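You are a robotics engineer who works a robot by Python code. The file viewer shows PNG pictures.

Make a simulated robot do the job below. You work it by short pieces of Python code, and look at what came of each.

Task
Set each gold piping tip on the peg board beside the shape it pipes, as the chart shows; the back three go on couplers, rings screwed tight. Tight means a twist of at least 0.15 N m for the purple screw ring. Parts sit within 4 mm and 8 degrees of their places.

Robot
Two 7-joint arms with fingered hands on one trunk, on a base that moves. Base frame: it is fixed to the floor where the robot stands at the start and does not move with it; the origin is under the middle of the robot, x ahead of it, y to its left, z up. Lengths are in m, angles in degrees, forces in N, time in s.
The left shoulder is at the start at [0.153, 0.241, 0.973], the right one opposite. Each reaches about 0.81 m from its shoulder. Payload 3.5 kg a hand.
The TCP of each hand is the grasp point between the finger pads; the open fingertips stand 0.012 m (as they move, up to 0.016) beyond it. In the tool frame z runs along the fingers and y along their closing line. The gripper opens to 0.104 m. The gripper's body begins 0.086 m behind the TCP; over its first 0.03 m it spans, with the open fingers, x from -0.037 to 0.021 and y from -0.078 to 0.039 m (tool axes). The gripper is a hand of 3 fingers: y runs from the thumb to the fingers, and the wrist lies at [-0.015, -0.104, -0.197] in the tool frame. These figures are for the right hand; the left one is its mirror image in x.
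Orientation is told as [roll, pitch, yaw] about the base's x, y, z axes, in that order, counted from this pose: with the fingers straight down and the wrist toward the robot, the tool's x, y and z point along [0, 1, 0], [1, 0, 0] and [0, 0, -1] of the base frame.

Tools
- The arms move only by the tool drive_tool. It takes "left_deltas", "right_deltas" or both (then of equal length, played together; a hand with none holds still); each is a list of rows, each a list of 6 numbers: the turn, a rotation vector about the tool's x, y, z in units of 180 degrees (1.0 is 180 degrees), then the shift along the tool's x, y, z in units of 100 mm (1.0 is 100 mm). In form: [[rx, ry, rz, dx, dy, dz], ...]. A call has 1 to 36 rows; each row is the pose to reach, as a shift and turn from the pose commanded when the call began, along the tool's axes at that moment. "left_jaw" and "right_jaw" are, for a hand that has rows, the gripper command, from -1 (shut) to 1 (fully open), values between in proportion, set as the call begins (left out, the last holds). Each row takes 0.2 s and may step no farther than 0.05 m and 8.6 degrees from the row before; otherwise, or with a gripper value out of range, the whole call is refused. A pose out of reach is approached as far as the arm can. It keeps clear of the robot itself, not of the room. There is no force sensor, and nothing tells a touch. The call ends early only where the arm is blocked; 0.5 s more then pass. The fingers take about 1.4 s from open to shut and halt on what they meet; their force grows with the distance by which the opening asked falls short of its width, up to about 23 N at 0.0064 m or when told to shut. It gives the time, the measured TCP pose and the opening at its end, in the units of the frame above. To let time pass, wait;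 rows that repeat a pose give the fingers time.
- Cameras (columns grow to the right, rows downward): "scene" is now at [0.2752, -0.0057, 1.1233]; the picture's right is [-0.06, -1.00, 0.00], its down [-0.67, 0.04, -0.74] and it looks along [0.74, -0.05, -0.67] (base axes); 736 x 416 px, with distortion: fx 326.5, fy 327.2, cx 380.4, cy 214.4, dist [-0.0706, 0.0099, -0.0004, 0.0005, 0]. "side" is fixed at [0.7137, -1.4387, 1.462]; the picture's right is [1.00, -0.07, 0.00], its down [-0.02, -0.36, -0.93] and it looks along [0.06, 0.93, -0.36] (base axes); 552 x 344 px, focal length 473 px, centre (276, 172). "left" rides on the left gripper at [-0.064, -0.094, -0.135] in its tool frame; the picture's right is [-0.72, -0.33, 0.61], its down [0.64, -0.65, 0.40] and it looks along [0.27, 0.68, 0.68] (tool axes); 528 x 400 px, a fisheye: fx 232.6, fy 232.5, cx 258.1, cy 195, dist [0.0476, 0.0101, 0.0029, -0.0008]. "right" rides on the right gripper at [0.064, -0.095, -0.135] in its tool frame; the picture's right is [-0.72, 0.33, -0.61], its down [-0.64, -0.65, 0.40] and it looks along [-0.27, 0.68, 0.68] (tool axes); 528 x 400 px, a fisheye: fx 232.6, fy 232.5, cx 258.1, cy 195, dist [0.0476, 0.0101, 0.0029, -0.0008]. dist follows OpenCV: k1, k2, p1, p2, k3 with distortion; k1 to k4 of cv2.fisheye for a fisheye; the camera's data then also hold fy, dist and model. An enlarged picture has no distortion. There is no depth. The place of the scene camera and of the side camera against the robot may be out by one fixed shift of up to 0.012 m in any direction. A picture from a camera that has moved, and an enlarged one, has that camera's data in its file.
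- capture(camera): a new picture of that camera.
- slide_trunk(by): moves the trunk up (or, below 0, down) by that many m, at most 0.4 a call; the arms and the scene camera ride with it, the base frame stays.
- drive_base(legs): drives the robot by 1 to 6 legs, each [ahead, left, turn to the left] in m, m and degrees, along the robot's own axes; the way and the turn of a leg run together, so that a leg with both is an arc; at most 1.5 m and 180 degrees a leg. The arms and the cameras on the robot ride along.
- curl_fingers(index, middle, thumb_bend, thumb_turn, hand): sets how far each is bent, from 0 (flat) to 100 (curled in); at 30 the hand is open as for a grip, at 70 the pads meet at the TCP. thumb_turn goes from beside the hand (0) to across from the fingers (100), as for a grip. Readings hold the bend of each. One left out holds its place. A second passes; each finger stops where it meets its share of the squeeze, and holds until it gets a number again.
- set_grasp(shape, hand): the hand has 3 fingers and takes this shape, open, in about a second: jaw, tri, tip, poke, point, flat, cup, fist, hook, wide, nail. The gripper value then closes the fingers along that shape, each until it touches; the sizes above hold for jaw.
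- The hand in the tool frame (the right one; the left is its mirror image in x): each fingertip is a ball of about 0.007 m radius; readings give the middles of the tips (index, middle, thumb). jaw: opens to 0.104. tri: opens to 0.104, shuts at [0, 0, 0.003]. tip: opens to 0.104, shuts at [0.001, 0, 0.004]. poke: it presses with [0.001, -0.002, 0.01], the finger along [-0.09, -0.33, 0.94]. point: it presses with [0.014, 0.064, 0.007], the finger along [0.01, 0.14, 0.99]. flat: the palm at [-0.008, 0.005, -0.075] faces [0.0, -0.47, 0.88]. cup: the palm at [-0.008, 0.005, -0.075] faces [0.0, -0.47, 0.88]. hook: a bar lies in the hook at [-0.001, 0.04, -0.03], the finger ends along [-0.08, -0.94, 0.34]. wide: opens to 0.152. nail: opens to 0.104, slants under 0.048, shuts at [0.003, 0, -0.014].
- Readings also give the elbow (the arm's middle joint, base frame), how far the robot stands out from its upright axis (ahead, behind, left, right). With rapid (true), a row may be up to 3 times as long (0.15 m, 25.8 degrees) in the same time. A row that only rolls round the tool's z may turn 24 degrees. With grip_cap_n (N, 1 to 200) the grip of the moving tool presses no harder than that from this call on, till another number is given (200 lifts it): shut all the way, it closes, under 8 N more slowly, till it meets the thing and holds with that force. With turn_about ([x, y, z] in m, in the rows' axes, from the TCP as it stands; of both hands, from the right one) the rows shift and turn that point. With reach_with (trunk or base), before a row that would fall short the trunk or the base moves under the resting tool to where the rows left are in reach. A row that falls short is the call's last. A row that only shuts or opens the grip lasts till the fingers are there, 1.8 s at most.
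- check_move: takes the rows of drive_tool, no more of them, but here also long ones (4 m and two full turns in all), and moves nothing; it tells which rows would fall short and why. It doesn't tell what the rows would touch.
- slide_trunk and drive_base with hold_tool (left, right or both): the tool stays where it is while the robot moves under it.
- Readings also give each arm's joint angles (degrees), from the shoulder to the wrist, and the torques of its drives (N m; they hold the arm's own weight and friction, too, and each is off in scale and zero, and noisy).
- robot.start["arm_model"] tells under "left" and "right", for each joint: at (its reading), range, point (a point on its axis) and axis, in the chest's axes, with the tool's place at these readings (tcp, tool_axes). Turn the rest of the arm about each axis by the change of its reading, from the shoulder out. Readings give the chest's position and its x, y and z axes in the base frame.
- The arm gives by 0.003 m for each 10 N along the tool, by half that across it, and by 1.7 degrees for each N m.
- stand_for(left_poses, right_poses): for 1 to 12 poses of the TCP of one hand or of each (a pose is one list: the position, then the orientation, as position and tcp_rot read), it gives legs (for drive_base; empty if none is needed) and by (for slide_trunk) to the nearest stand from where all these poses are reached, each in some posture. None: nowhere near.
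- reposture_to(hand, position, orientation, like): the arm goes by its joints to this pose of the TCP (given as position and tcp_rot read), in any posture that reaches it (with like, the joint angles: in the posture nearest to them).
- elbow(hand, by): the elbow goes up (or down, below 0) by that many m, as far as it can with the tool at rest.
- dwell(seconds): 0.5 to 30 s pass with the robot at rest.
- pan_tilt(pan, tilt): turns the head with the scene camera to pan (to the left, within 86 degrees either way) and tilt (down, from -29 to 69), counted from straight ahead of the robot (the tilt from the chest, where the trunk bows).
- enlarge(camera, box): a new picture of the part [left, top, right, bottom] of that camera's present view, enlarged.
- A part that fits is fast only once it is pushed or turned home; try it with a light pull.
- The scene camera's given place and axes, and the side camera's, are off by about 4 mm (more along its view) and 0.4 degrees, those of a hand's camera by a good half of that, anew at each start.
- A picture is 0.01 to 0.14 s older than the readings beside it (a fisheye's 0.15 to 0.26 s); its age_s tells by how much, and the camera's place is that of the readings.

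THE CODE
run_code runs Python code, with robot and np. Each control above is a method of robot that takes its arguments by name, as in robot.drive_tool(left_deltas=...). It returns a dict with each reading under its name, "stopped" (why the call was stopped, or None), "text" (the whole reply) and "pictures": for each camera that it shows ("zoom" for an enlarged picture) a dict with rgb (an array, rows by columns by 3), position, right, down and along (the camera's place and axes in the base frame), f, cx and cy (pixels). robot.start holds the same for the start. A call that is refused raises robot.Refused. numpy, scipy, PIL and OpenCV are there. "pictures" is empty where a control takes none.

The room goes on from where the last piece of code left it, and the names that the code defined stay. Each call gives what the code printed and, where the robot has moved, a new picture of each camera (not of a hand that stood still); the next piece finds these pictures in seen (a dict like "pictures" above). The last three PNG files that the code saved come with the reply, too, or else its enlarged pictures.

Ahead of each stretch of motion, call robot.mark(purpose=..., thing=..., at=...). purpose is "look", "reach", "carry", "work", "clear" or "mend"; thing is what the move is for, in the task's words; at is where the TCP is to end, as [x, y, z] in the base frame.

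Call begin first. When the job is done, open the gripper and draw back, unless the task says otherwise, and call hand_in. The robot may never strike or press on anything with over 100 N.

Request:
begin()

```text
The code runs in /workdir/runs/start0.
t: 0.0
left_position: [0.52, 0.2248, 1.1538]
left_tcp_rot: [-0.1, -0.1, 0.0]
left_opening: 0.1037
left_shape: jaw
left_bend: [30.0, 30.0, 30.0, 97.0]
left_fingertips: [[-0.0062, 0.0583, 0.0028], [0.0109, 0.0586, 0.0038], [0.0003, -0.059, 0.0015]]
left_joint angles: [151.8, 39.2, -66.8, 87.0, 91.2, -115.2, 48.6]
left_joint torques: [9.47, -2.41, 3.4, -2.38, -0.44, 0.54, 0.08]
left_elbow: [0.3356, 0.4143, 1.1425]
right_position: [0.4644, -0.2239, 1.0875]
right_tcp_rot: [-0.1, -0.1, -0.1]
right_opening: 0.1037
right_shape: jaw
right_bend: [30.0, 30.0, 30.0, 97.0]
right_fingertips: [[0.006, 0.0581, 0.0028], [-0.0114, 0.0594, 0.0038], [-0.0003, -0.059, 0.0024]]
right_joint angles: [145.7, 49.2, -61.2, 111.7, 98.3, -115.2, 63.9]
right_joint torques: [6.26, -3.04, 2.79, -2.43, -0.53, 0.33, -0.05]
right_elbow: [0.3256, -0.4494, 1.1067]
trunk travel left (down, up): [-0.075, 0.679]
robot x, y, heading: [0.001, -0.0005, 0.1]
stands out: [0.596, 0.24, 0.486, 0.526]
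chest position: [0.1337, -0.0001, 0.9811]
chest axes: [[0.9282, 0.0, -0.3722], [0.0, 1.0, 0.0], [0.3722, 0.0, 0.9282]]
head pan, tilt: [-3.5, 42.4]
at 0 s; pictures: scene, right, left, side
```

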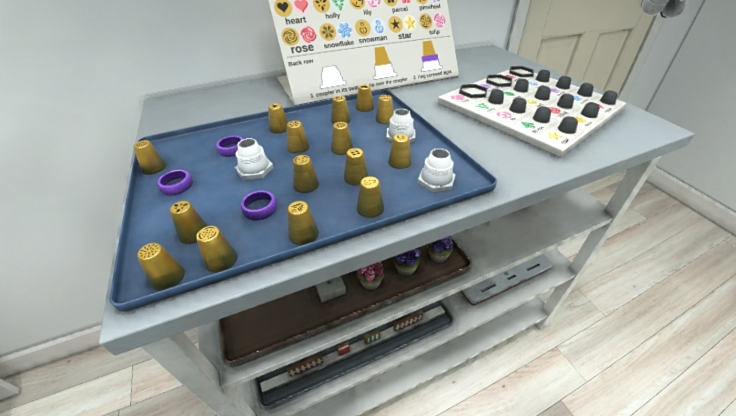

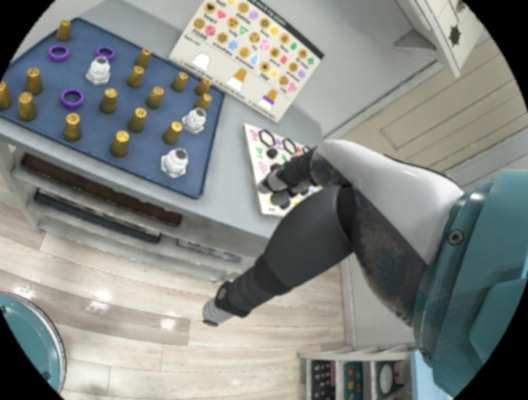

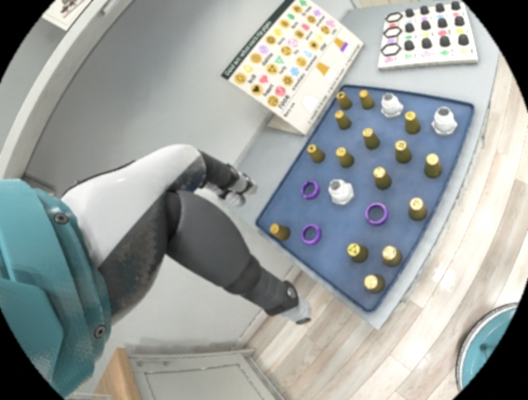

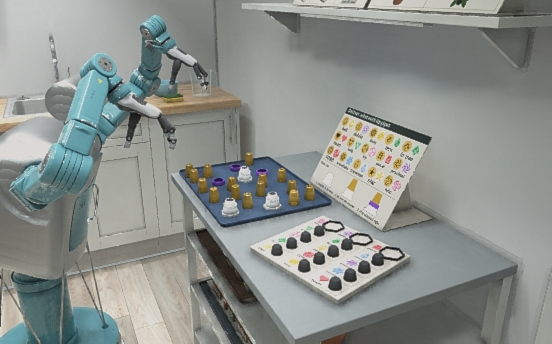

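```python
import json
print(robot.start.keys())
print(robot.start['text'])
print(robot.start['arm_model'])
for k,v in robot.start['pictures'].items():
    print(k,{a:b for a,b in v.items() if a!='rgb'})
r=robot.enlarge(camera='side',box=[305,100,435,230])
print({a:b for a,b in r['pictures']['zoom'].items() if a!='rgb'})
r=robot.enlarge(camera='scene',box=[270,0,470,110])
r=robot.enlarge(camera='scene',box=[430,50,640,170])
```

```text
dict_keys(['stopped', 'text', 't', 'left_position', 'left_tcp_rot', 'left_opening', 'left_shape', 'left_bend', 'left_fingertips', 'left_joint angles', 'left_joint torques', 'left_elbow', 'right_position', 'right_tcp_rot', 'right_opening', 'right_shape', 'right_bend', 'right_fingertips', 'right_joint angles', 'right_joint torques', 'right_elbow', 'trunk travel left (down, up)', 'robot x, y, heading', 'stands out', 'chest position', 'chest axes', 'head pan, tilt', 'pictures', 'arm_model'])
t: 0.0
left_position: [0.52, 0.2248, 1.1538]
left_tcp_rot: [-0.1, -0.1, 0.0]
left_opening: 0.1037
left_shape: jaw
left_bend: [30.0, 30.0, 30.0, 97.0]
left_fingertips: [[-0.0062, 0.0583, 0.0028], [0.0109, 0.0586, 0.0038], [0.0003, -0.059, 0.0015]]
left_joint angles: [151.8, 39.2, -66.8, 87.0, 91.2, -115.2, 48.6]
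left_joint torques: [9.47, -2.41, 3.4, -2.38, -0.44, 0.54, 0.08]
left_elbow: [0.3356, 0.4143, 1.1425]
right_position: [0.4644, -0.2239, 1.0875]
right_tcp_rot: [-0.1, -0.1, -0.1]
right_opening: 0.1037
right_shape: jaw
right_bend: [30.0, 30.0, 30.0, 97.0]
right_fingertips: [[0.006, 0.0581, 0.0028], [-0.0114, 0.0594, 0.0038], [-0.0003, -0.059, 0.0024]]
right_joint angles: [145.7, 49.2, -61.2, 111.7, 98.3, -115.2, 63.9]
right_joint torques: [6.26, -3.04, 2.79, -2.43, -0.53, 0.33, -0.05]
right_elbow: [0.3256, -0.4494, 1.1067]
trunk travel left (down, up): [-0.075, 0.679]
robot x, y, heading: [0.001, -0.0005, 0.1]
stands out: [0.596, 0.24, 0.486, 0.526]
chest position: [0.1337, -0.0001, 0.9811]
chest axes: [[0.9282, 0.0, -0.3722], [0.0, 1.0, 0.0], [0.3722, 0.0, 0.9282]]
head pan, tilt: [-3.5, 42.4]
{'left': {'at': [151.84, 39.2, -66.83, 87.02, 91.18, -115.17, 48.58], 'range': [[-66.0, 170.0], [-23.0, 147.0], [-147.0, 147.0], [2.0, 144.0], [-164.0, 164.0], [-115.0, 115.0], [-172.0, 172.0]], 'point': [[0.02, 0.1735, 0.0], [0.02, 0.2405, 0.0], [0.0531, 0.2977, 0.0618], [0.1282, 0.4107, 0.2261], [0.1341, 0.3694, 0.3099], [0.1239, 0.2409, 0.4486], [0.171, 0.241, 0.4201]], 'axis': [[0.0, -1.0, 0.0], [-0.8816, 0.0, 0.4719], [-0.3657, -0.632, -0.6832], [0.9279, -0.3048, -0.2147], [0.0535, 0.6786, -0.7325], [-0.3881, -0.6618, -0.6414], [-0.8555, -0.0002, 0.5179]], 'slides': [False, False, False, False, False, False, False], 'tcp': [0.2942, 0.2259, 0.3043], 'tool_axes': [[-0.0003, 1.0, -0.0001], [0.9284, 0.0004, 0.3715], [0.3715, 0.0, -0.9284]]}, 'right': {'at': [145.65, 49.17, -61.24, 111.74, 98.3, -115.17, 63.87], 'range': [[-66.0, 170.0], [-23.0, 147.0], [-147.0, 147.0], [2.0, 144.0], [-164.0, 164.0], [-115.0, 115.0], [-172.0, 172.0]], 'point': [[0.02, -0.1735, 0.0], [0.02, -0.2405,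 0.0], [0.0534, -0.309, 0.0488], [0.1306, -0.4523, 0.1863], [0.1261, -0.394, 0.2594], [0.0962, -0.2401, 0.3656], [0.1433, -0.2401, 0.3372]], 'axis': [[0.0, -1.0, 0.0], [0.8256, 0.0, -0.5642], [0.3689, -0.7567, 0.5398], [-0.9292, -0.3145, 0.194], [-0.158, 0.8127, 0.5609], [0.4647, -0.44, 0.7684], [0.8557, 0.0002, -0.5174]], 'slides': [False, False, False, False, False, False, False], 'tcp': [0.2665, -0.225, 0.2214], 'tool_axes': [[-0.0004, 1.0, -0.0003], [0.9282, 0.0005, 0.3721], [0.3721, -0.0001, -0.9282]]}}
scene {'position': array([ 0.2752, -0.0057,  1.1233]), 'right': array([-0.0612, -0.9981,  0.    ]), 'down': array([-0.6736,  0.0413, -0.738 ]), 'along': array([ 0.7366, -0.0451, -0.6749]), 'f': 326.5, 'cx': 380.4, 'cy': 214.4, 'fy': 327.2, 'dist': array([-0.0706,  0.0099, -0.0004,  0.0005,  0.    ]), 'model': 'radial', 'age_s': 0.015}
right {'position': array([ 0.3689, -0.1595,  1.2233]), 'right': array([ 0.3269, -0.7188,  0.6136]), 'down': array([-0.6526, -0.6413, -0.4035]), 'along': array([ 0.6835, -0.2685, -0.6787]), 'f': 232.6, 'cx': 258.1, 'cy': 195.0, 'fy': 232.5, 'dist': array([ 0.0476,  0.0101,  0.0029, -0.0008]), 'model': 'fisheye', 'age_s': 0.234}
left {'position': array([0.4259, 0.1618, 1.288 ]), 'right': array([-0.3262, -0.7189, -0.6137]), 'down': array([-0.6522,  0.6411, -0.4043]), 'along': array([ 0.6842,  0.2683, -0.6781]), 'f': 232.6, 'cx': 258.1, 'cy': 195.0, 'fy': 232.5, 'dist': array([ 0.0476,  0.0101,  0.0029, -0.0008]), 'model': 'fisheye', 'age_s': 0.207}
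side {'position': array([ 0.7137, -1.4387,  1.462 ]), 'right': array([ 0.9978, -0.0661,  0.    ]), 'down': array([-0.0238, -0.3585, -0.9332]), 'along': array([ 0.0617,  0.9312, -0.3593]), 'f': 472.6, 'cx': 276.0, 'cy': 172.0, 'age_s': 0.056}
{'position': array([ 0.7137, -1.4387,  1.462 ]), 'right': array([ 0.9978, -0.0661,  0.    ]), 'down': array([-0.0238, -0.3585, -0.9332]), 'along': array([ 0.0617,  0.9312, -0.3593]), 'f': 1250.5, 'cx': 27.3, 'cy': 190.5, 'age_s': 0.056}
at 0 s; pictures: 002_zoom.png, 003_zoom.png, 004_zoom.png
```

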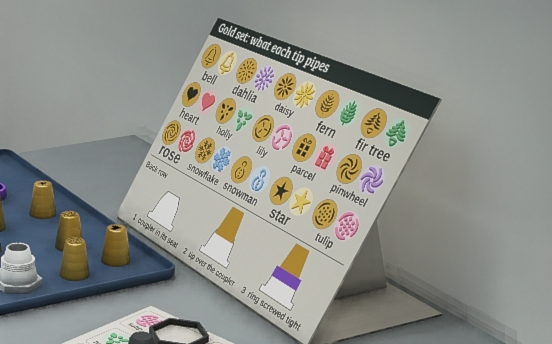

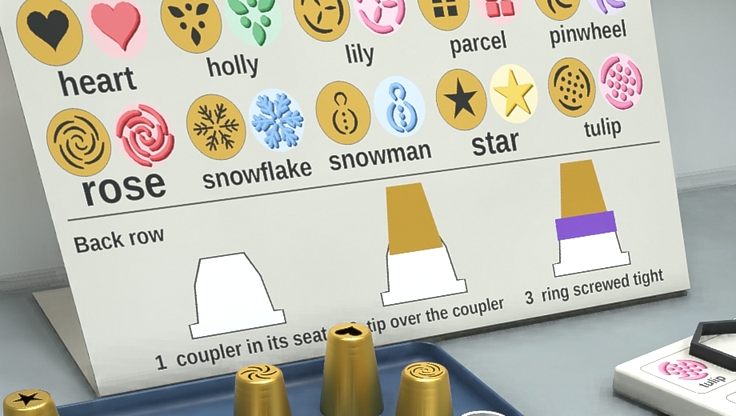

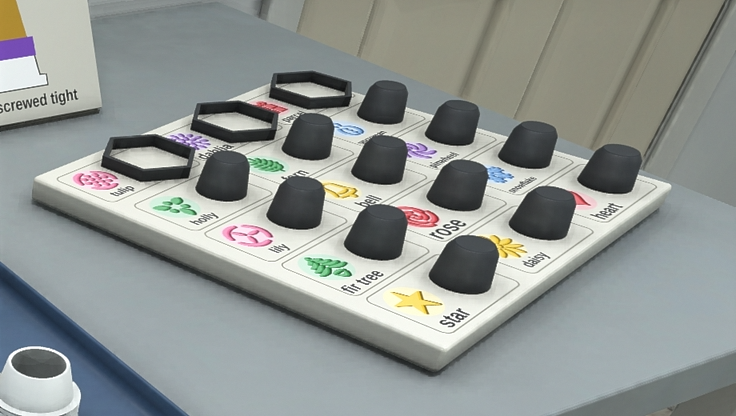

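```python
import cv2, os
from PIL import Image
print(os.getcwd(), os.listdir('.'))
def Z(cam,box):
    return robot.enlarge(camera=cam,box=box)['pictures']['zoom']
def save(name,rgb,s=1):
    im=Image.fromarray(np.asarray(rgb).astype(np.uint8))
    if s!=1: im=im.resize((int(im.width*s),int(im.height*s)),Image.LANCZOS)
    im.save(name)
z1=Z('scene',[120,190,330,300])
z2=Z('scene',[260,75,430,170])
z3=Z('scene',[270,135,470,250])
for z in (z1,z2,z3): print({a:b for a,b in z.items() if a!='rgb'})
```

```text
/workdir/runs/start0 ['now.json', '.link', '.new', '.mark', '.shown', 'printed.txt', 'pics']
{'position': array([ 0.2752, -0.0057,  1.1233]), 'right': array([-0.0612, -0.9981,  0.    ]), 'down': array([-0.6736,  0.0413, -0.738 ]), 'along': array([ 0.7366, -0.0451, -0.6749]), 'f': 1073.8, 'cx': 902.0, 'cy': 101.6, 'age_s': 0.015}
{'position': array([ 0.2752, -0.0057,  1.1233]), 'right': array([-0.0612, -0.9981,  0.    ]), 'down': array([-0.6736,  0.0413, -0.738 ]), 'along': array([ 0.7366, -0.0451, -0.6749]), 'f': 1385.2, 'cx': 522.8, 'cy': 603.7, 'age_s': 0.015}
{'position': array([ 0.2752, -0.0057,  1.1233]), 'right': array([-0.0612, -0.9981,  0.    ]), 'down': array([-0.6736,  0.0413, -0.738 ]), 'along': array([ 0.7366, -0.0451, -0.6749]), 'f': 1170.0, 'cx': 406.2, 'cy': 287.3, 'age_s': 0.015}
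at 0 s; pictures: 005_zoom.png, 006_zoom.png, 007_zoom.png
```

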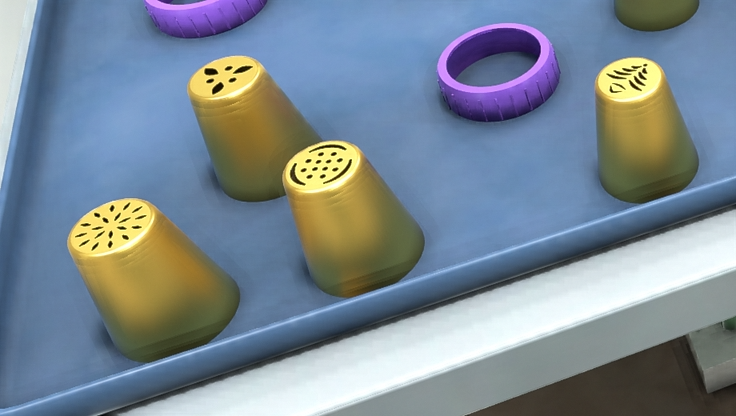

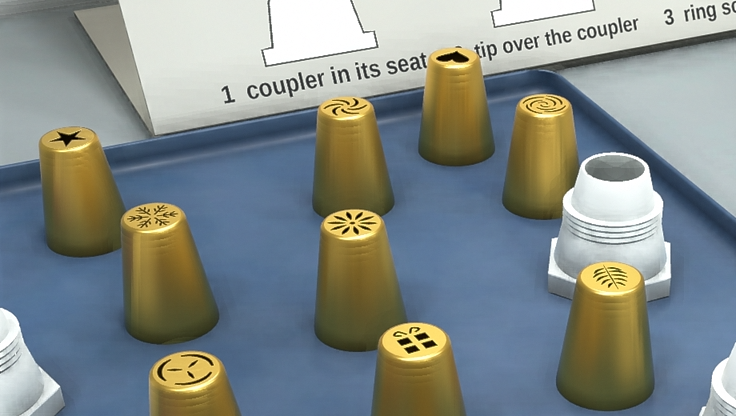

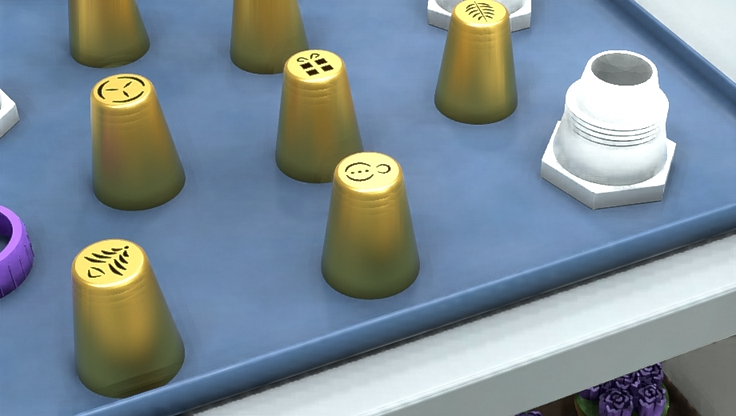

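```python
z4=Z('scene',[120,120,290,215])
z5=Z('side',[335,108,425,180])
z6=Z('side',[245,210,415,310])
for z in (z4,z5,z6): print({a:b for a,b in z.items() if a!='rgb'})
```

```text
{'position': array([ 0.2752, -0.0057,  1.1233]), 'right': array([-0.0612, -0.9981,  0.    ]), 'down': array([-0.6736,  0.0413, -0.738 ]), 'along': array([ 0.7366, -0.0451, -0.6749]), 'f': 1310.1, 'cx': 1100.9, 'cy': 405.3, 'age_s': 0.015}
{'position': array([ 0.7137, -1.4387,  1.462 ]), 'right': array([ 0.9978, -0.0661,  0.    ]), 'down': array([-0.0238, -0.3585, -0.9332]), 'along': array([ 0.0617,  0.9312, -0.3593]), 'f': 2257.8, 'cx': -220.9, 'cy': 305.8, 'age_s': 0.056}
{'position': array([ 0.7137, -1.4387,  1.462 ]), 'right': array([ 0.9978, -0.0661,  0.    ]), 'down': array([-0.0238, -0.3585, -0.9332]), 'along': array([ 0.0617,  0.9312, -0.3593]), 'f': 1534.4, 'cx': 100.7, 'cy': -113.7, 'age_s': 0.056}
at 0 s; pictures: 008_zoom.png, 009_zoom.png, 010_zoom.png
```

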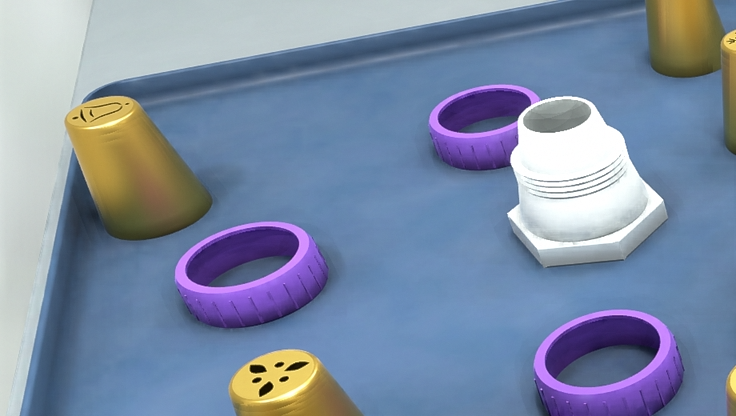

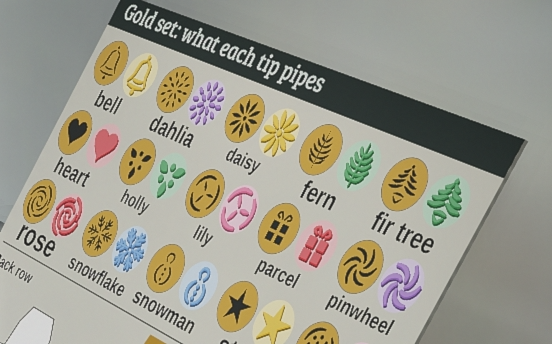

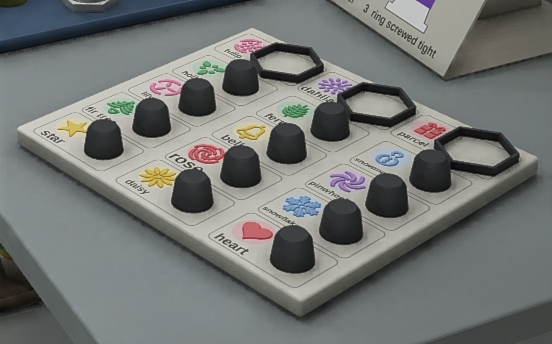

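```python
lib = r'''
import numpy as np, cv2
from scipy.spatial.transform import Rotation as Rot
from scipy.optimize import least_squares
from PIL import Image
def camR(c):
    M=np.array([c['right'],c['down'],c['along']],float)
    U,_,Vt=np.linalg.svd(M); return U@Vt
def proj(c,P):
    P=np.atleast_2d(np.asarray(P,float)); q=(P-np.asarray(c['position']))@camR(c).T
    x=q[:,0]/q[:,2]; y=q[:,1]/q[:,2]
    m=c.get('model'); fy=c.get('fy',c['f'])
    if m=='radial':
        k1,k2,p1,p2,k3=c['dist']; r2=x*x+y*y; s=1+k1*r2+k2*r2**2+k3*r2**3
        x,y=x*s+2*p1*x*y+p2*(r2+2*x*x), y*s+p1*(r2+2*y*y)+2*p2*x*y
    elif m=='fisheye':
        k=c['dist']; rr=np.hypot(q[:,0],q[:,1]); th=np.arctan2(rr,q[:,2])
        td=th*(1+k[0]*th**2+k[1]*th**4+k[2]*th**6+k[3]*th**8)
        x=q[:,0]/np.maximum(rr,1e-12)*td; y=q[:,1]/np.maximum(rr,1e-12)*td
    return np.c_[c['f']*x+c['cx'],fy*y+c['cy']]
def ray(c,uv):
    u,v=uv; fy=c.get('fy',c['f']); x=(u-c['cx'])/c['f']; y=(v-c['cy'])/fy
    m=c.get('model')
    if m=='radial':
        k1,k2,p1,p2,k3=c['dist']; x0,y0=x,y
        for _ in range(30):
            r2=x*x+y*y; s=1+k1*r2+k2*r2**2+k3*r2**3
            x,y=(x0-2*p1*x*y-p2*(r2+2*x*x))/s,(y0-p1*(r2+2*y*y)-2*p2*x*y)/s
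        d=np.array([x,y,1.])
    elif m=='fisheye':
        k=c['dist']; td=np.hypot(x,y); th=td
        for _ in range(40): th=td/(1+k[0]*th**2+k[1]*th**4+k[2]*th**6+k[3]*th**8)
        d=np.array([x/max(td,1e-12)*np.sin(th),y/max(td,1e-12)*np.sin(th),np.cos(th)])
    else: d=np.array([x,y,1.])
    d=camR(c).T@d; return d/np.linalg.norm(d)
def onz(c,uv,z):
    d=ray(c,uv); p=np.asarray(c['position']); return p+d*(z-p[2])/d[2]
def tri(obs):
    A=np.zeros((3,3)); b=np.zeros(3)
    for c,uv in obs:
        d=ray(c,uv); M=np.eye(3)-np.outer(d,d); A+=M; b+=M@np.asarray(c['position'])
    P=np.linalg.solve(A,b)
    res=[np.linalg.norm(np.cross(P-np.asarray(c['position']),ray(c,uv))) for c,uv in obs]
    return P,res
def save(name,rgb,s=1):
    im=Image.fromarray(np.asarray(rgb).astype(np.uint8))
    if s!=1: im=im.resize((int(im.width*s),int(im.height*s)),Image.LANCZOS)
    im.save(name)
R0=np.array([[0,1,0],[1,0,0],[0,0,-1.]]).T
def rpy2R(r): return Rot.from_euler('xyz',r,degrees=True).as_matrix()@R0
def R2rpy(R): return Rot.from_matrix(R@R0.T).as_euler('xyz',degrees=True)
'''
open('lib.py','w').write(lib); exec(lib)
np.set_printoptions(precision=4,suppress=True,linewidth=160)
S0=robot.start['pictures']
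zs=Z('side',[175,150,335,230])
save('a.png',zs['rgb'],2)
zb=Z('scene',[430,50,640,170]); save('b.png',zb['rgb'],2)
save('c.png',z6['rgb'],2)
```

```text
at 0 s; pictures: a.png, b.png, c.png
```

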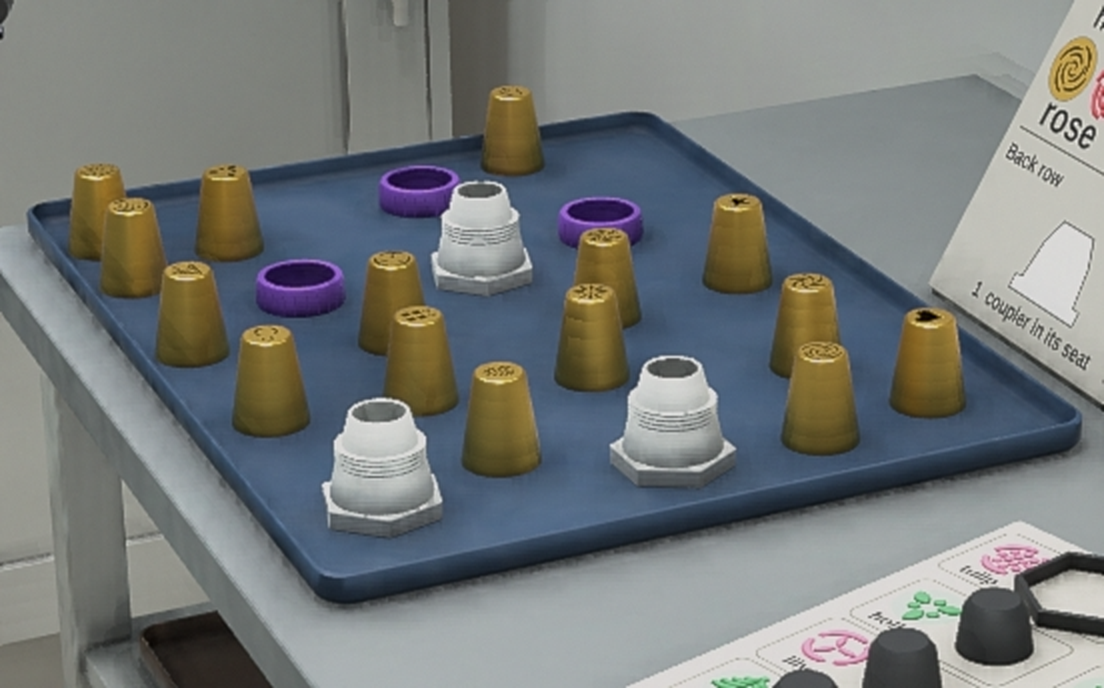

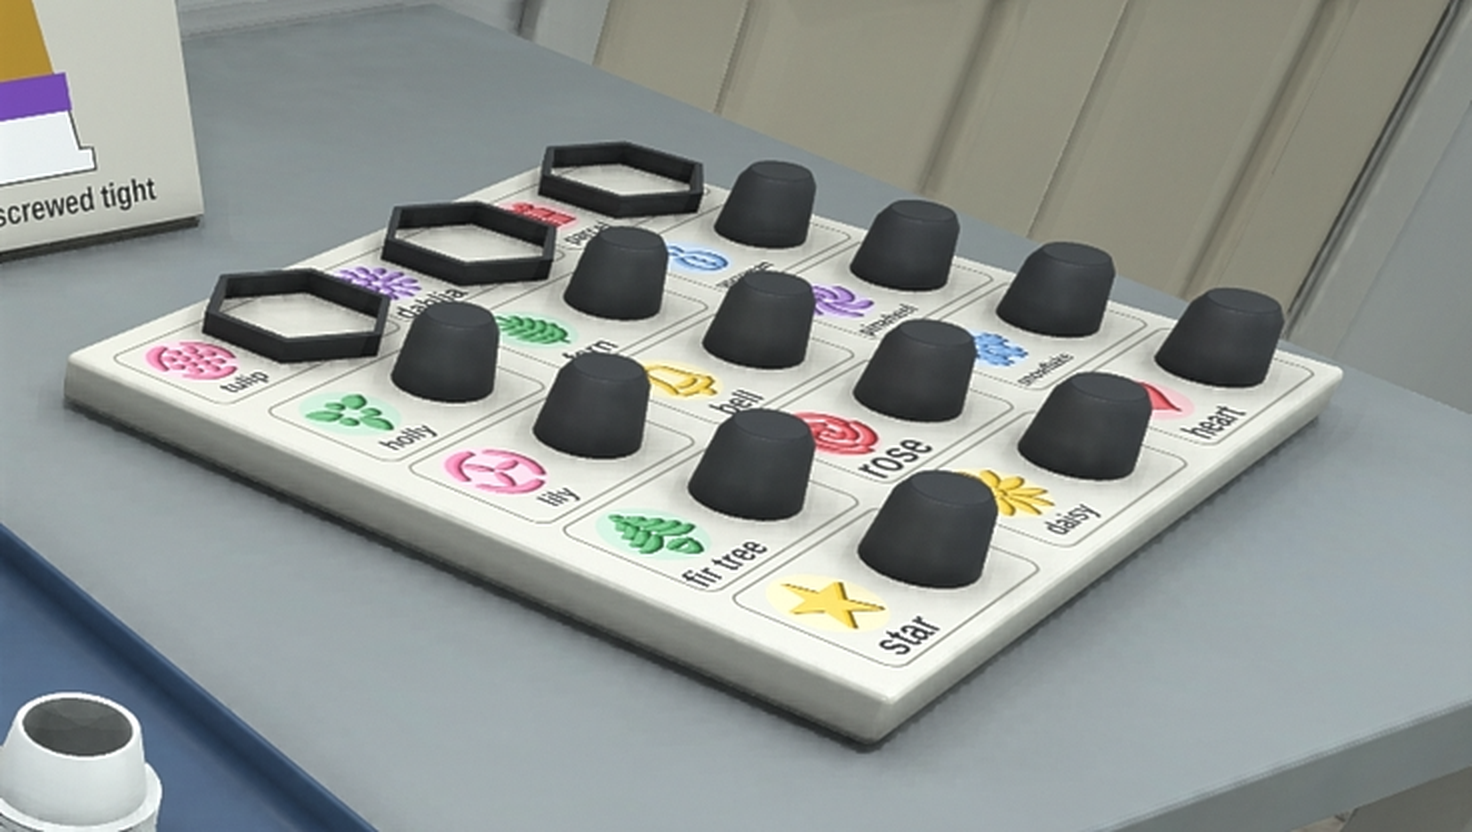

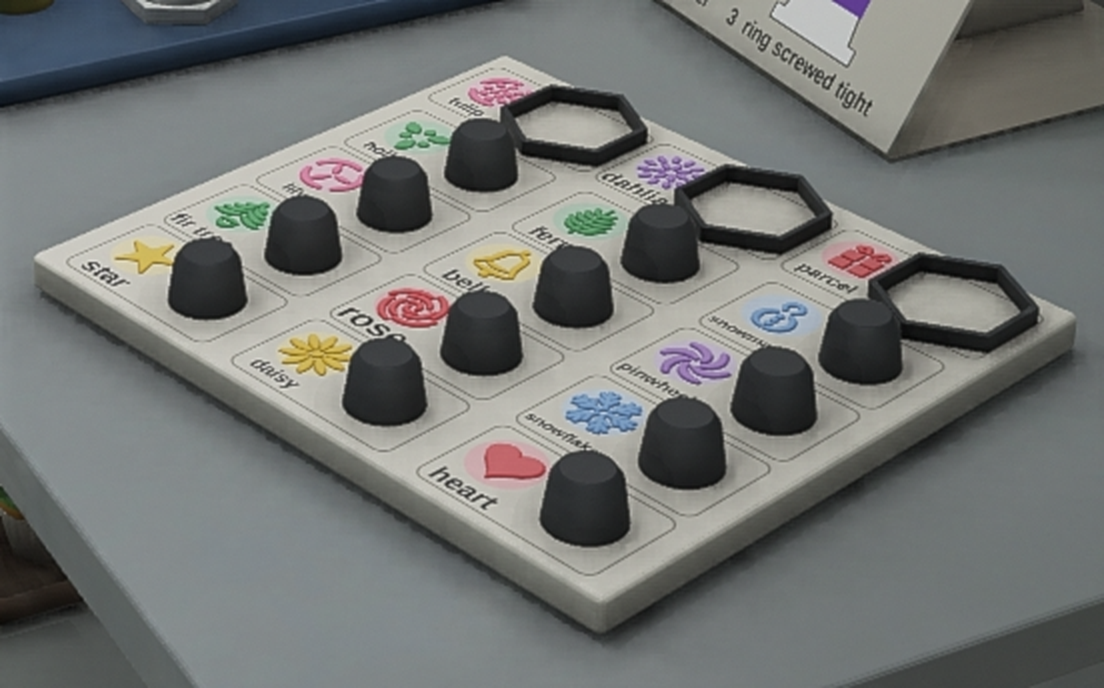

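```python
def h2(p): return ((p[0]+.5)/2-.5,(p[1]+.5)/2-.5)
tipobs={
'dahlia':[(z1,(111,226)),(zs,h2((98,170)))],
'tulip':[(z1,(322,166)),(zs,h2((129,204)))],
'holly':[(z1,(225,77)),(zs,h2((225,171)))],
'fir':[(z1,(629,78)),(zs,h2((187,269)))],
'snowman':[(z3,(368,171)),(zs,h2((266,332)))],
'lily':[(z3,(121,88)),(zs,h2((392,258)))],
'parcel':[(z3,(314,65)),(zs,h2((418,313)))],
'fern':[(z2,(610,277)),(zs,h2((499,370)))],
'daisy':[(z2,(352,223)),(zs,h2((590,291)))],
'snowflake':[(z2,(153,216)),(zs,h2((603,235)))],
'star':[(z2,(68,138)),(zs,h2((738,201)))],
'pinwheel':[(z2,(345,106)),(zs,h2((809,280)))],
'heart':[(z2,(453,55)),(zs,h2((928,315)))],
'rose':[(z2,(544,103)),(zs,h2((821,349)))],
'bell':[(z4,(101,112)),(zs,h2((511,91)))],
'cA':[(z3,(621,69)),(zs,h2((379,410)))],
'cB':[(z2,(614,168)),(zs,h2((673,367)))],
'cC':[(z4,(557,115)),(zs,h2((479,189)))],
'r1':[(z1,(496,56)),(zs,h2((300,275)))],
'r2':[(z4,(244,256)),(zs,h2((420,179)))],
'r3':[(z4,(486,110)),(zs,h2((600,211)))],
}
T0={}
for k,o in tipobs.items():
    P,res=tri(o); T0[k]=P; print(k,P,np.round(res,4))
pegobs={
'holly':[(462,315),(482,129)],'lily':[(608,367),(395,166)],'fir':[(774,424),(304,207)],'star':[(951,486),(207,249)],
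'fern':[(631,238),(662,215)],'bell':[(775,284),(574,257)],'rose':[(933,334),(482,302)],'daisy':[(1107,389),(385,351)],
'snowman':[(781,171),(862,311)],'pinwheel':[(921,211),(775,359)],'snowflake':[(1074,254),(683,410)],'heart':[(1246,302),(586,463)],
's0':[(298,303),(574,118)],'s1':[(470,232),(753,201)],'s2':[(622,168),(954,292)],
'cornerFL':[(888,700),(36,256)],'cornerFR':[(1340,370),(601,600)],'cornerBL':[(68,357),(503,56)],'cornerFLb':[(874,742),(36,288)]}
P0={}
for k,(a,b) in pegobs.items():
    P,res=tri([(zb,h2(a)),(z6,h2(b))]); P0[k]=P; print(k,P,np.round(res,4))
for k in ['left','right']:
    im=Image.fromarray(S0[k]['rgb']).resize((528*3,400*3),Image.LANCZOS); im=np.array(im)
    for n,P in list(T0.items())+list(P0.items()):
        u=(proj(S0[k],P)[0]+.5)*3-.5; cv2.circle(im,(int(round(u[0])),int(round(u[1]))),2,(255,0,0),-1)
    save(k+'.png',im[:700,:1000] if k=='right' else im[:950,700:])
```

```text
dahlia [0.5053 0.2226 0.8649] [0.0073 0.0073]
tulip [0.5272 0.1659 0.8658] [0.0069 0.0069]
holly [0.5732 0.214  0.8663] [0.0075 0.0075]
fir [0.5648 0.0713 0.8662] [0.0069 0.0069]
snowman [ 0.6083 -0.0149  0.8672] [0.0063 0.0063]
lily [0.6652 0.0785 0.8676] [0.0076 0.0076]
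parcel [0.6789 0.004  0.8677] [0.0067 0.0067]
fern [ 0.7169 -0.0668  0.8679] [0.0068 0.0068]
daisy [0.7615 0.0269 0.8684] [0.0074 0.0074]
snowflake [0.7706 0.1027 0.8685] [0.008 0.008]
star [0.8423 0.1474 0.8686] [0.0082 0.0082]
pinwheel [0.8683 0.033  0.8692] [0.0076 0.0076]
heart [ 0.9205 -0.0155  0.8699] [0.008 0.008]
rose [ 0.8656 -0.0538  0.8696] [0.0074 0.0074]
bell [0.7264 0.3351 0.8682] [0.0084 0.0084]
cA [ 0.6638 -0.1167  0.8712] [0.0062 0.0062]
cB [ 0.7957 -0.0768  0.872 ] [0.007 0.007]
cC [0.7082 0.164  0.8719] [0.0078 0.0078]
r1 [0.6159 0.1361 0.8363] [0.0075 0.0075]
r2 [0.6752 0.2764 0.8371] [0.0083 0.0083]
r3 [0.7732 0.2177 0.8381] [0.0084 0.0084]
holly [ 0.9116 -0.2893  0.8603] [0.0065 0.0065]
lily [ 0.8707 -0.3203  0.8603] [0.0062 0.0062]
fir [ 0.8299 -0.3531  0.8602] [0.0058 0.0058]
star [ 0.7889 -0.3844  0.8602] [0.0057 0.0057]
fern [ 0.9722 -0.3677  0.8606] [0.0065 0.0065]
bell [ 0.9311 -0.399   0.8605] [0.0061 0.0061]
rose [ 0.8901 -0.4308  0.8603] [0.0057 0.0057]
daisy [ 0.8491 -0.4632  0.8599] [0.0054 0.0054]
snowman [ 1.0321 -0.4466  0.8612] [0.0064 0.0064]
pinwheel [ 0.9913 -0.478   0.861 ] [0.0061 0.0061]
snowflake [ 0.9504 -0.5098  0.8609] [0.0058 0.0058]
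heart [ 0.909  -0.5427  0.8612] [0.0048 0.0048]
s0 [ 0.9582 -0.253   0.846 ] [0.0073 0.0073]
s1 [ 1.0187 -0.332   0.8462] [0.0072 0.0072]
s2 [ 1.0794 -0.4112  0.8471] [0.0068 0.0068]
cornerFL [ 0.7223 -0.3436  0.8355] [0.0053 0.0053]
cornerFR [ 0.9078 -0.5868  0.8376] [0.0058 0.0058]
cornerBL [ 0.9399 -0.1728  0.8371] [0.0074 0.0074]
cornerFLb [ 0.7224 -0.3455  0.8221] [0.0059 0.0059]
at 0 s; pictures: left.png, right.png
```

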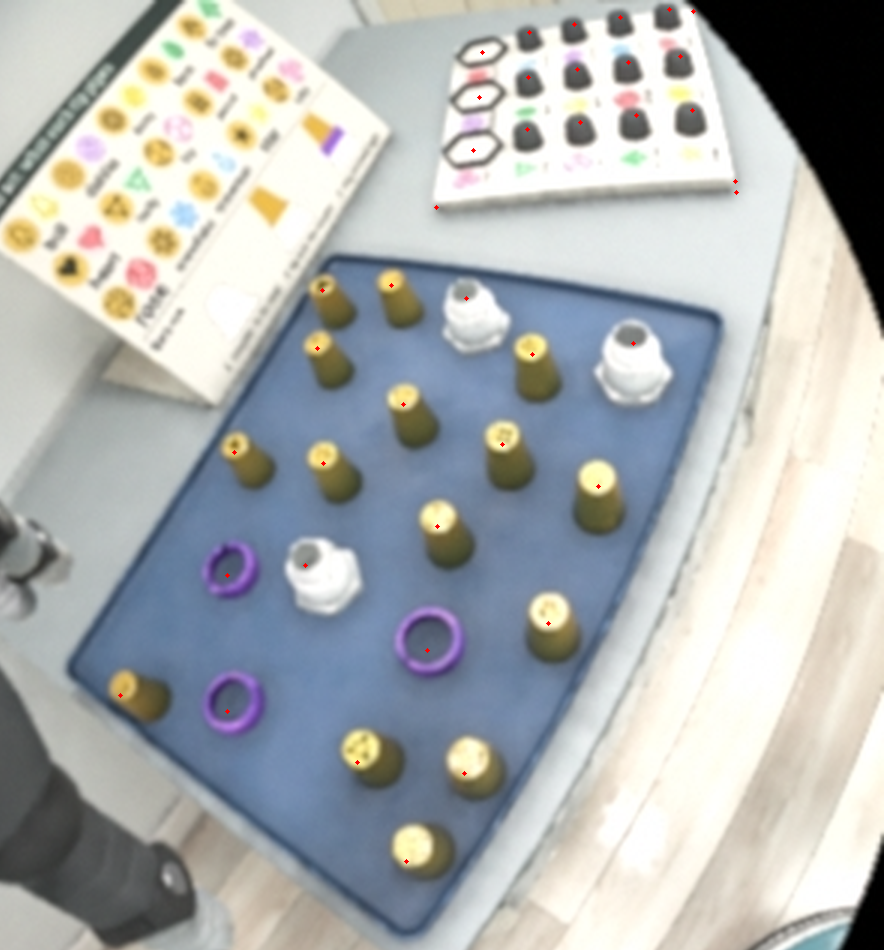

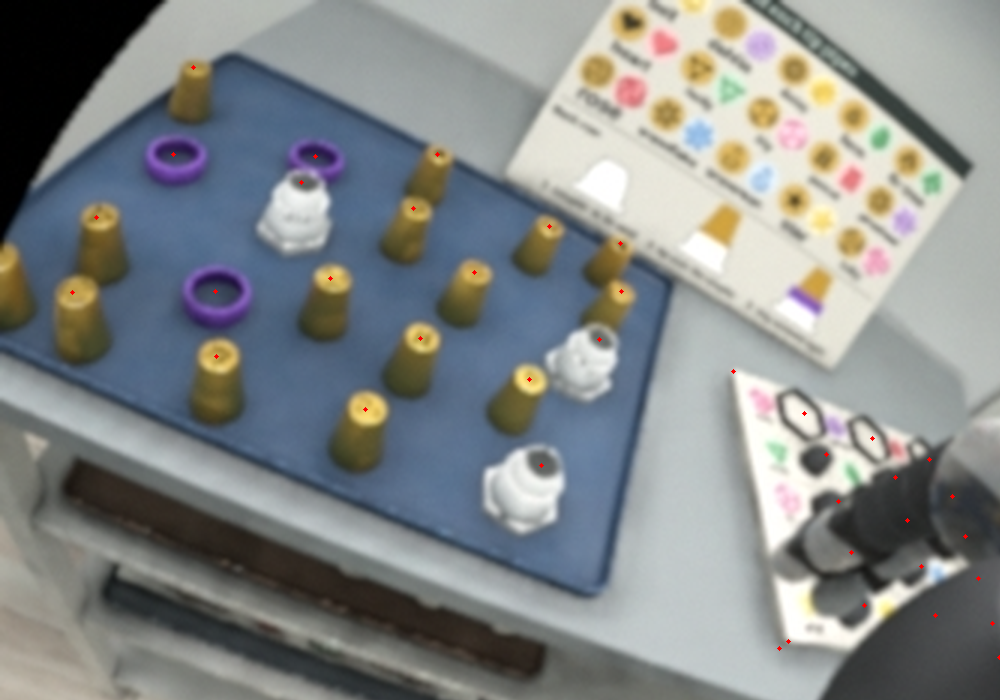

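```python
AM=robot.start['arm_model']
def fk_chest(hand,q,full=False):
    m=AM[hand]; R=np.eye(3); t=np.zeros(3); pts=[]; axs=[]
    for i in range(7):
        a=np.array(m['axis'][i]); a=a/np.linalg.norm(a); p=np.array(m['point'][i])
        pts.append(R@p+t); axs.append(R@a)
        th=np.radians(q[i]-m['at'][i]); K=np.array([[0,-a[2],a[1]],[a[2],0,-a[0]],[-a[1],a[0],0]])
        Ri=np.eye(3)+np.sin(th)*K+(1-np.cos(th))*K@K
        t=t+R@(p-Ri@p); R=R@Ri
    P=R@np.array(m['tcp'])+t; Rt=R@np.array(m['tool_axes']).T
    return (P,Rt,np.array(pts),np.array(axs)) if full else (P,Rt)
st=robot.start
Cp=np.array(st['chest position']); CR=np.array(st['chest axes']).T
for h in ('left','right'):
    P,Rt,pts,ax=fk_chest(h,st[h+'_joint angles'],True)
    print(h,Cp+CR@P,R2rpy(CR@Rt)); print((Cp+pts@CR.T))
    P,Rt,pts,ax=fk_chest(h,[0]*7,True); print('zero',P,'\n',pts,'\n',ax)
sc=S0['scene']; sd=S0['side']
for uv in [(99,341),(694,135),(143,96),(494,44)]: print('table',onz(sc,uv,0.822))
for uv in [(171,174),(329,338),(517,265)]: print('table side',onz(sd,uv,0.822))
for uv in [(113,305),(496,184),(388,90),(136,141)]: print('tray',onz(sc,uv,0.832))
for uv in [(294,104),(459,77)]: print('chart',onz(sc,uv,0.822))
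poses=[list(T0[k]-[0,0,0.015])+[0,0,40] for k in ['dahlia','bell','heart','cA']]+[list(P0[k]+[0,0,0.03])+[0,0,20] for k in ['s0','s2','heart','star']]
try:
    r=robot.stand_for(right_poses=poses); print(r['text'])
except Exception as e: print(e)
try:
    r=robot.stand_for(left_poses=poses); print(r['text'])
except Exception as e: print(e)
```

```text
left [0.52   0.2258 1.1539] [-0.0314  0.1021  0.0319]
[[0.1523 0.1734 0.9737]
 [0.1523 0.2404 0.9737]
 [0.206  0.2976 1.0187]
 [0.337  0.4106 1.1431]
 [0.3737 0.3693 1.2187]
 [0.4159 0.2409 1.3513]
 [0.4489 0.241  1.3073]]
zero [-0.0153  0.2254 -0.8005] 
 [[ 0.02    0.1735  0.    ]
 [ 0.02    0.2405  0.    ]
 [ 0.02    0.2405 -0.0905]
 [ 0.0487  0.2405 -0.3016]
 [ 0.02    0.2405 -0.3907]
 [ 0.02    0.2405 -0.5801]
 [ 0.02    0.2405 -0.6351]] 
 [[ 0.     -1.      0.    ]
 [ 1.      0.      0.    ]
 [-0.      0.      1.    ]
 [-0.0001 -1.     -0.    ]
 [ 0.     -0.0001  1.    ]
 [-0.     -1.     -0.0001]
 [-0.     -0.0001  1.    ]]
right [ 0.4634 -0.2254  1.0879] [ 0.06   -0.0491 -0.0434]
[[ 0.1523 -0.1736  0.9737]
 [ 0.1523 -0.2406  0.9737]
 [ 0.2014 -0.3091  1.0065]
 [ 0.324  -0.4525  1.1055]
 [ 0.347  -0.3943  1.1751]
 [ 0.3588 -0.2406  1.285 ]
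 [ 0.3919 -0.2405  1.2412]]
zero [-0.0153 -0.2257 -0.8004] 
 [[ 0.02   -0.1735  0.    ]
 [ 0.02   -0.2405  0.    ]
 [ 0.02   -0.2405 -0.0905]
 [ 0.0487 -0.2406 -0.3016]
 [ 0.02   -0.2406 -0.3907]
 [ 0.02   -0.2406 -0.5801]
 [ 0.02   -0.2407 -0.6351]] 
 [[ 0.     -1.      0.    ]
 [-1.      0.     -0.    ]
 [ 0.     -0.     -1.    ]
 [ 0.     -1.      0.0001]
 [ 0.0001 -0.0001 -1.    ]
 [ 0.     -1.      0.0002]
 [ 0.0002 -0.0001 -1.    ]]
table [0.4334 0.2681 0.822 ]
table [ 0.8037 -0.6793  0.822 ]
table [1.0675 0.5288 0.822 ]
table [ 1.4315 -0.4616  0.822 ]
table side [0.4316 0.2252 0.822 ]
table side [ 0.8676 -0.6955  0.822 ]
table side [ 1.3807 -0.464   0.822 ]
tray [0.4689 0.2659 0.832 ]
tray [ 0.6493 -0.2007  0.832 ]
tray [ 1.0146 -0.0685  0.832 ]
tray [0.8219 0.4159 0.832 ]
chart [0.9761 0.1429 0.822 ]
chart [ 1.1196 -0.2624  0.822 ]
legs: [[0.3, -0.15, 0.0], [0.0, 0.0, 60.0]]
by: 0.3
legs: [[0.375, -0.075, 0.0], [0.0, 0.0, -90.0]]
by: 0.3
at 0 s; pictures: scene, side
```

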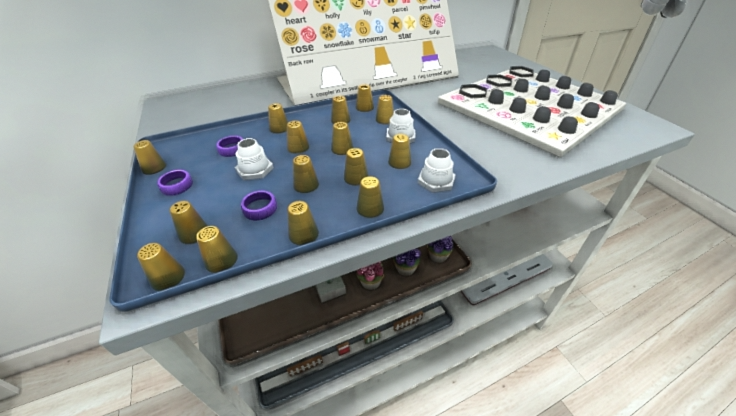

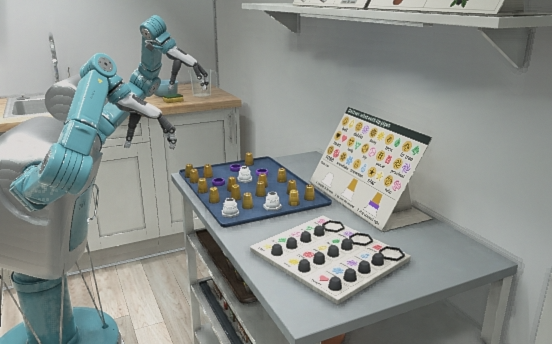

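```python
zl1=Z('left',[300,75,465,200])
zl2=Z('left',[262,170,440,305])
zl3=Z('left',[372,0,484,85])
for z in (zl1,zl2,zl3): print({a:b for a,b in z.items() if a!='rgb'}, z['rgb'].shape)
save('a.png',zl1['rgb'],2);save('b.png',zl2['rgb'],2);save('c.png',zl3['rgb'],2)
```

```text
{'position': array([0.4259, 0.1618, 1.288 ]), 'right': array([-0.3262, -0.7189, -0.6137]), 'down': array([-0.6522,  0.6411, -0.4043]), 'along': array([ 0.6842,  0.2683, -0.6781]), 'f': 484.0, 'cx': -88.1, 'cy': 435.7, 'age_s': 0.207} (528, 528, 3)
{'position': array([0.4259, 0.1618, 1.288 ]), 'right': array([-0.3262, -0.7189, -0.6137]), 'down': array([-0.6522,  0.6411, -0.4043]), 'along': array([ 0.6842,  0.2683, -0.6781]), 'f': 522.9, 'cx': -8.9, 'cy': 135.6, 'age_s': 0.207} (528, 528, 3)
{'position': array([0.4259, 0.1618, 1.288 ]), 'right': array([-0.3262, -0.7189, -0.6137]), 'down': array([-0.6522,  0.6411, -0.4043]), 'along': array([ 0.6842,  0.2683, -0.6781]), 'f': 330.2, 'cx': -180.3, 'cy': 707.9, 'age_s': 0.207} (528, 528, 3)
at 0 s; pictures: a.png, b.png, c.png
```

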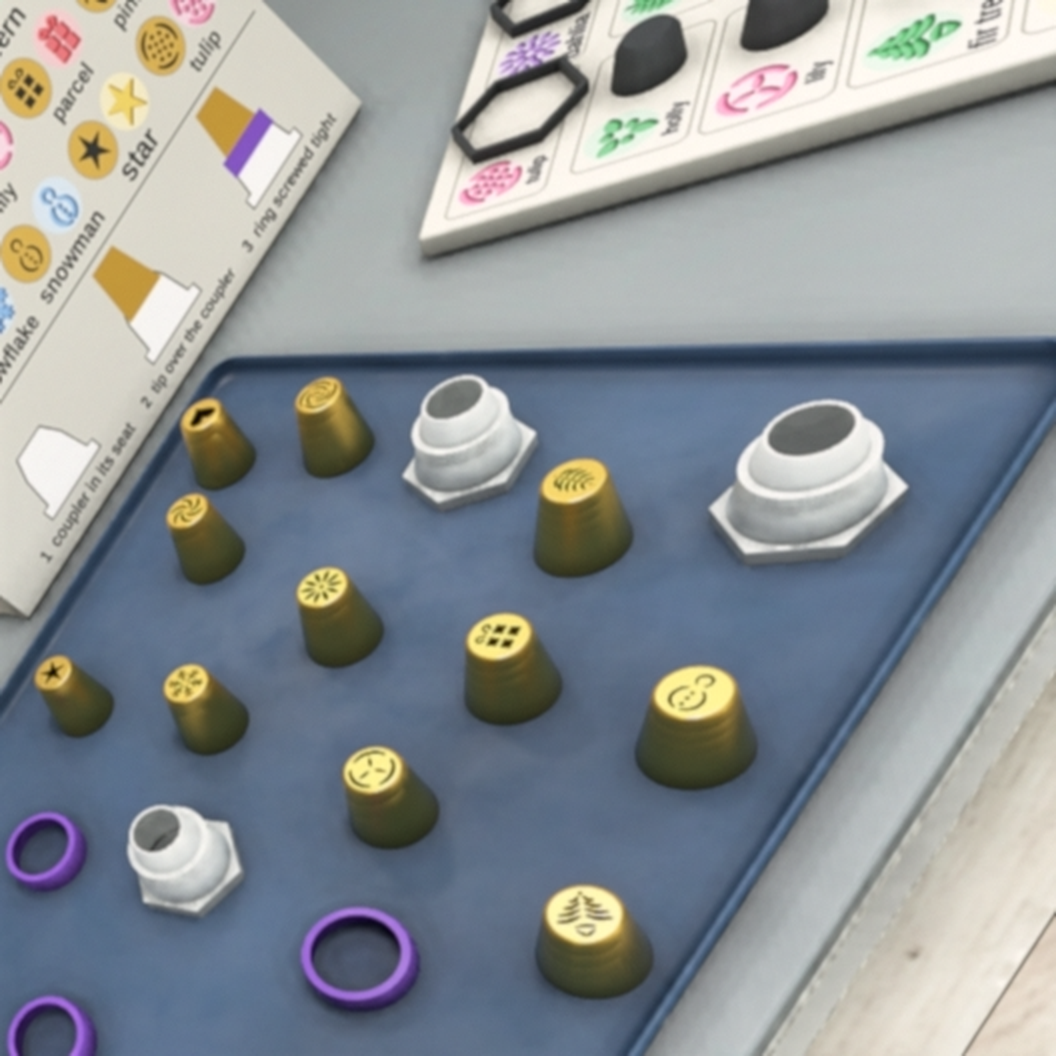

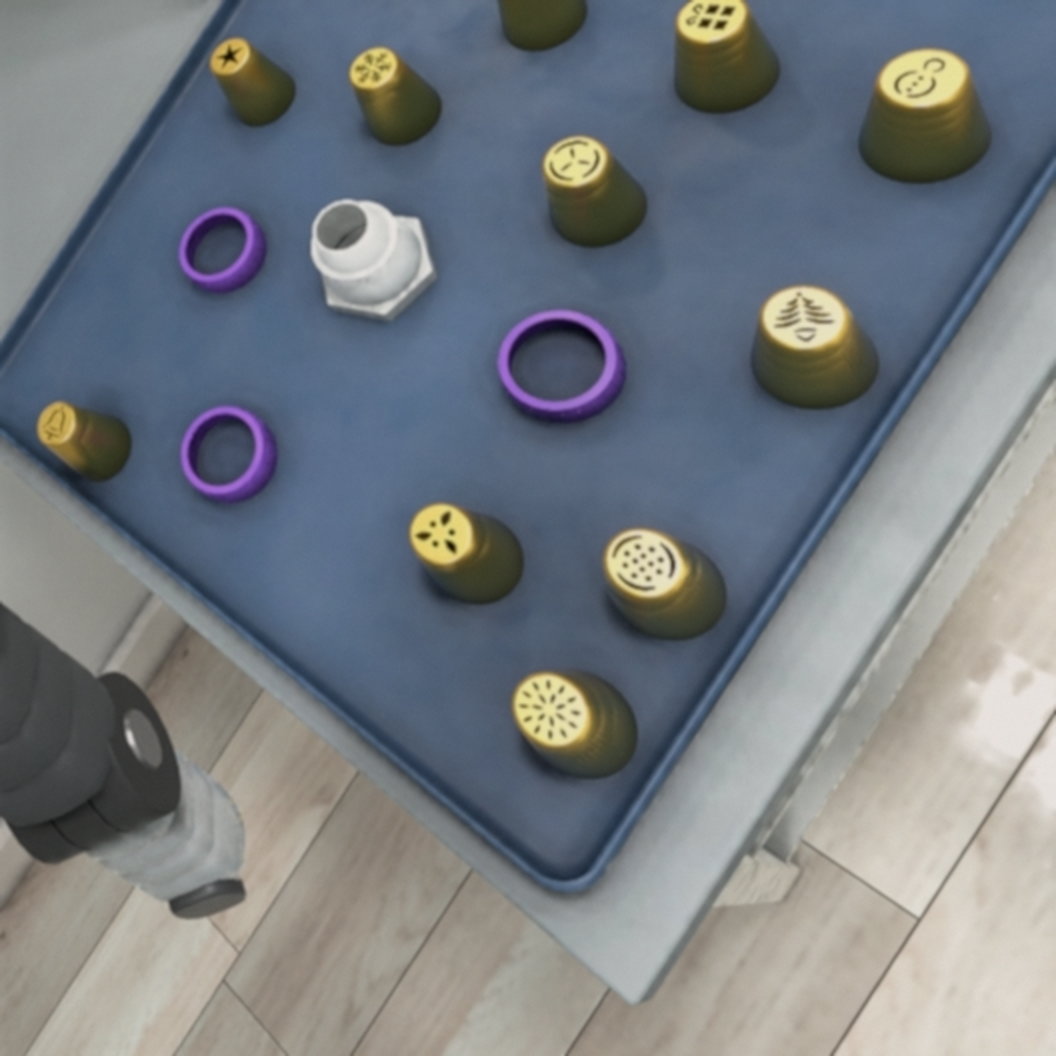

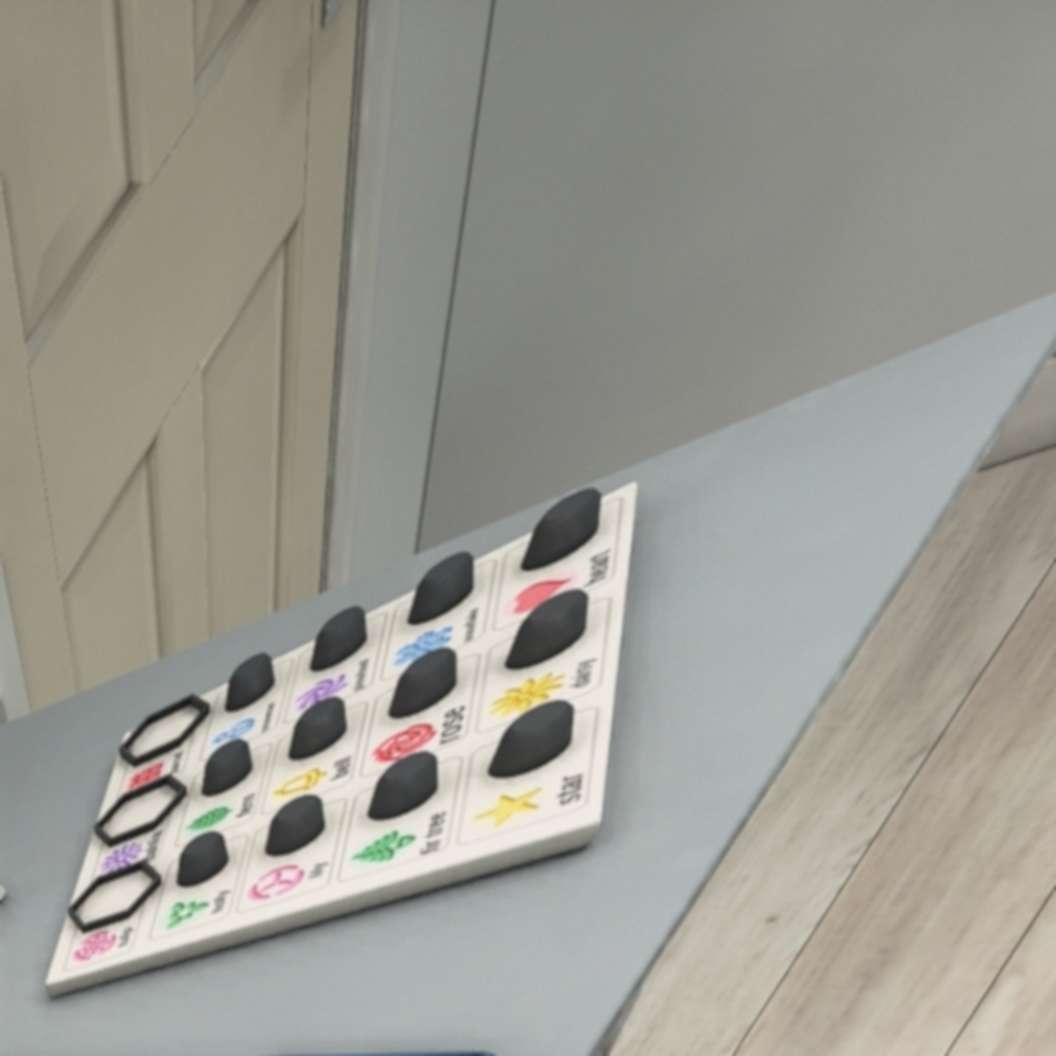

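```python
zr1=Z('right',[10,15,125,145])
zr2=Z('right',[95,40,215,185])
for z in (zr1,zr2): print({a:b for a,b in z.items() if a!='rgb'}, z['rgb'].shape)
save('a.png',zr1['rgb'],2);save('b.png',zr2['rgb'],2)
zz=Z('side',[0,0,260,344]); save('c.png',zz['rgb'],2)
```

```text
{'position': array([ 0.3689, -0.1595,  1.2233]), 'right': array([ 0.3269, -0.7188,  0.6136]), 'down': array([-0.6526, -0.6413, -0.4035]), 'along': array([ 0.6835, -0.2685, -0.6787]), 'f': 277.3, 'cx': 594.5, 'cy': 594.5, 'age_s': 0.234} (528, 528, 3)
{'position': array([ 0.3689, -0.1595,  1.2233]), 'right': array([ 0.3269, -0.7188,  0.6136]), 'down': array([-0.6526, -0.6413, -0.4035]), 'along': array([ 0.6835, -0.2685, -0.6787]), 'f': 610.0, 'cx': 612.6, 'cy': 554.2, 'age_s': 0.234} (528, 528, 3)
at 0 s; pictures: a.png, b.png, c.png
```

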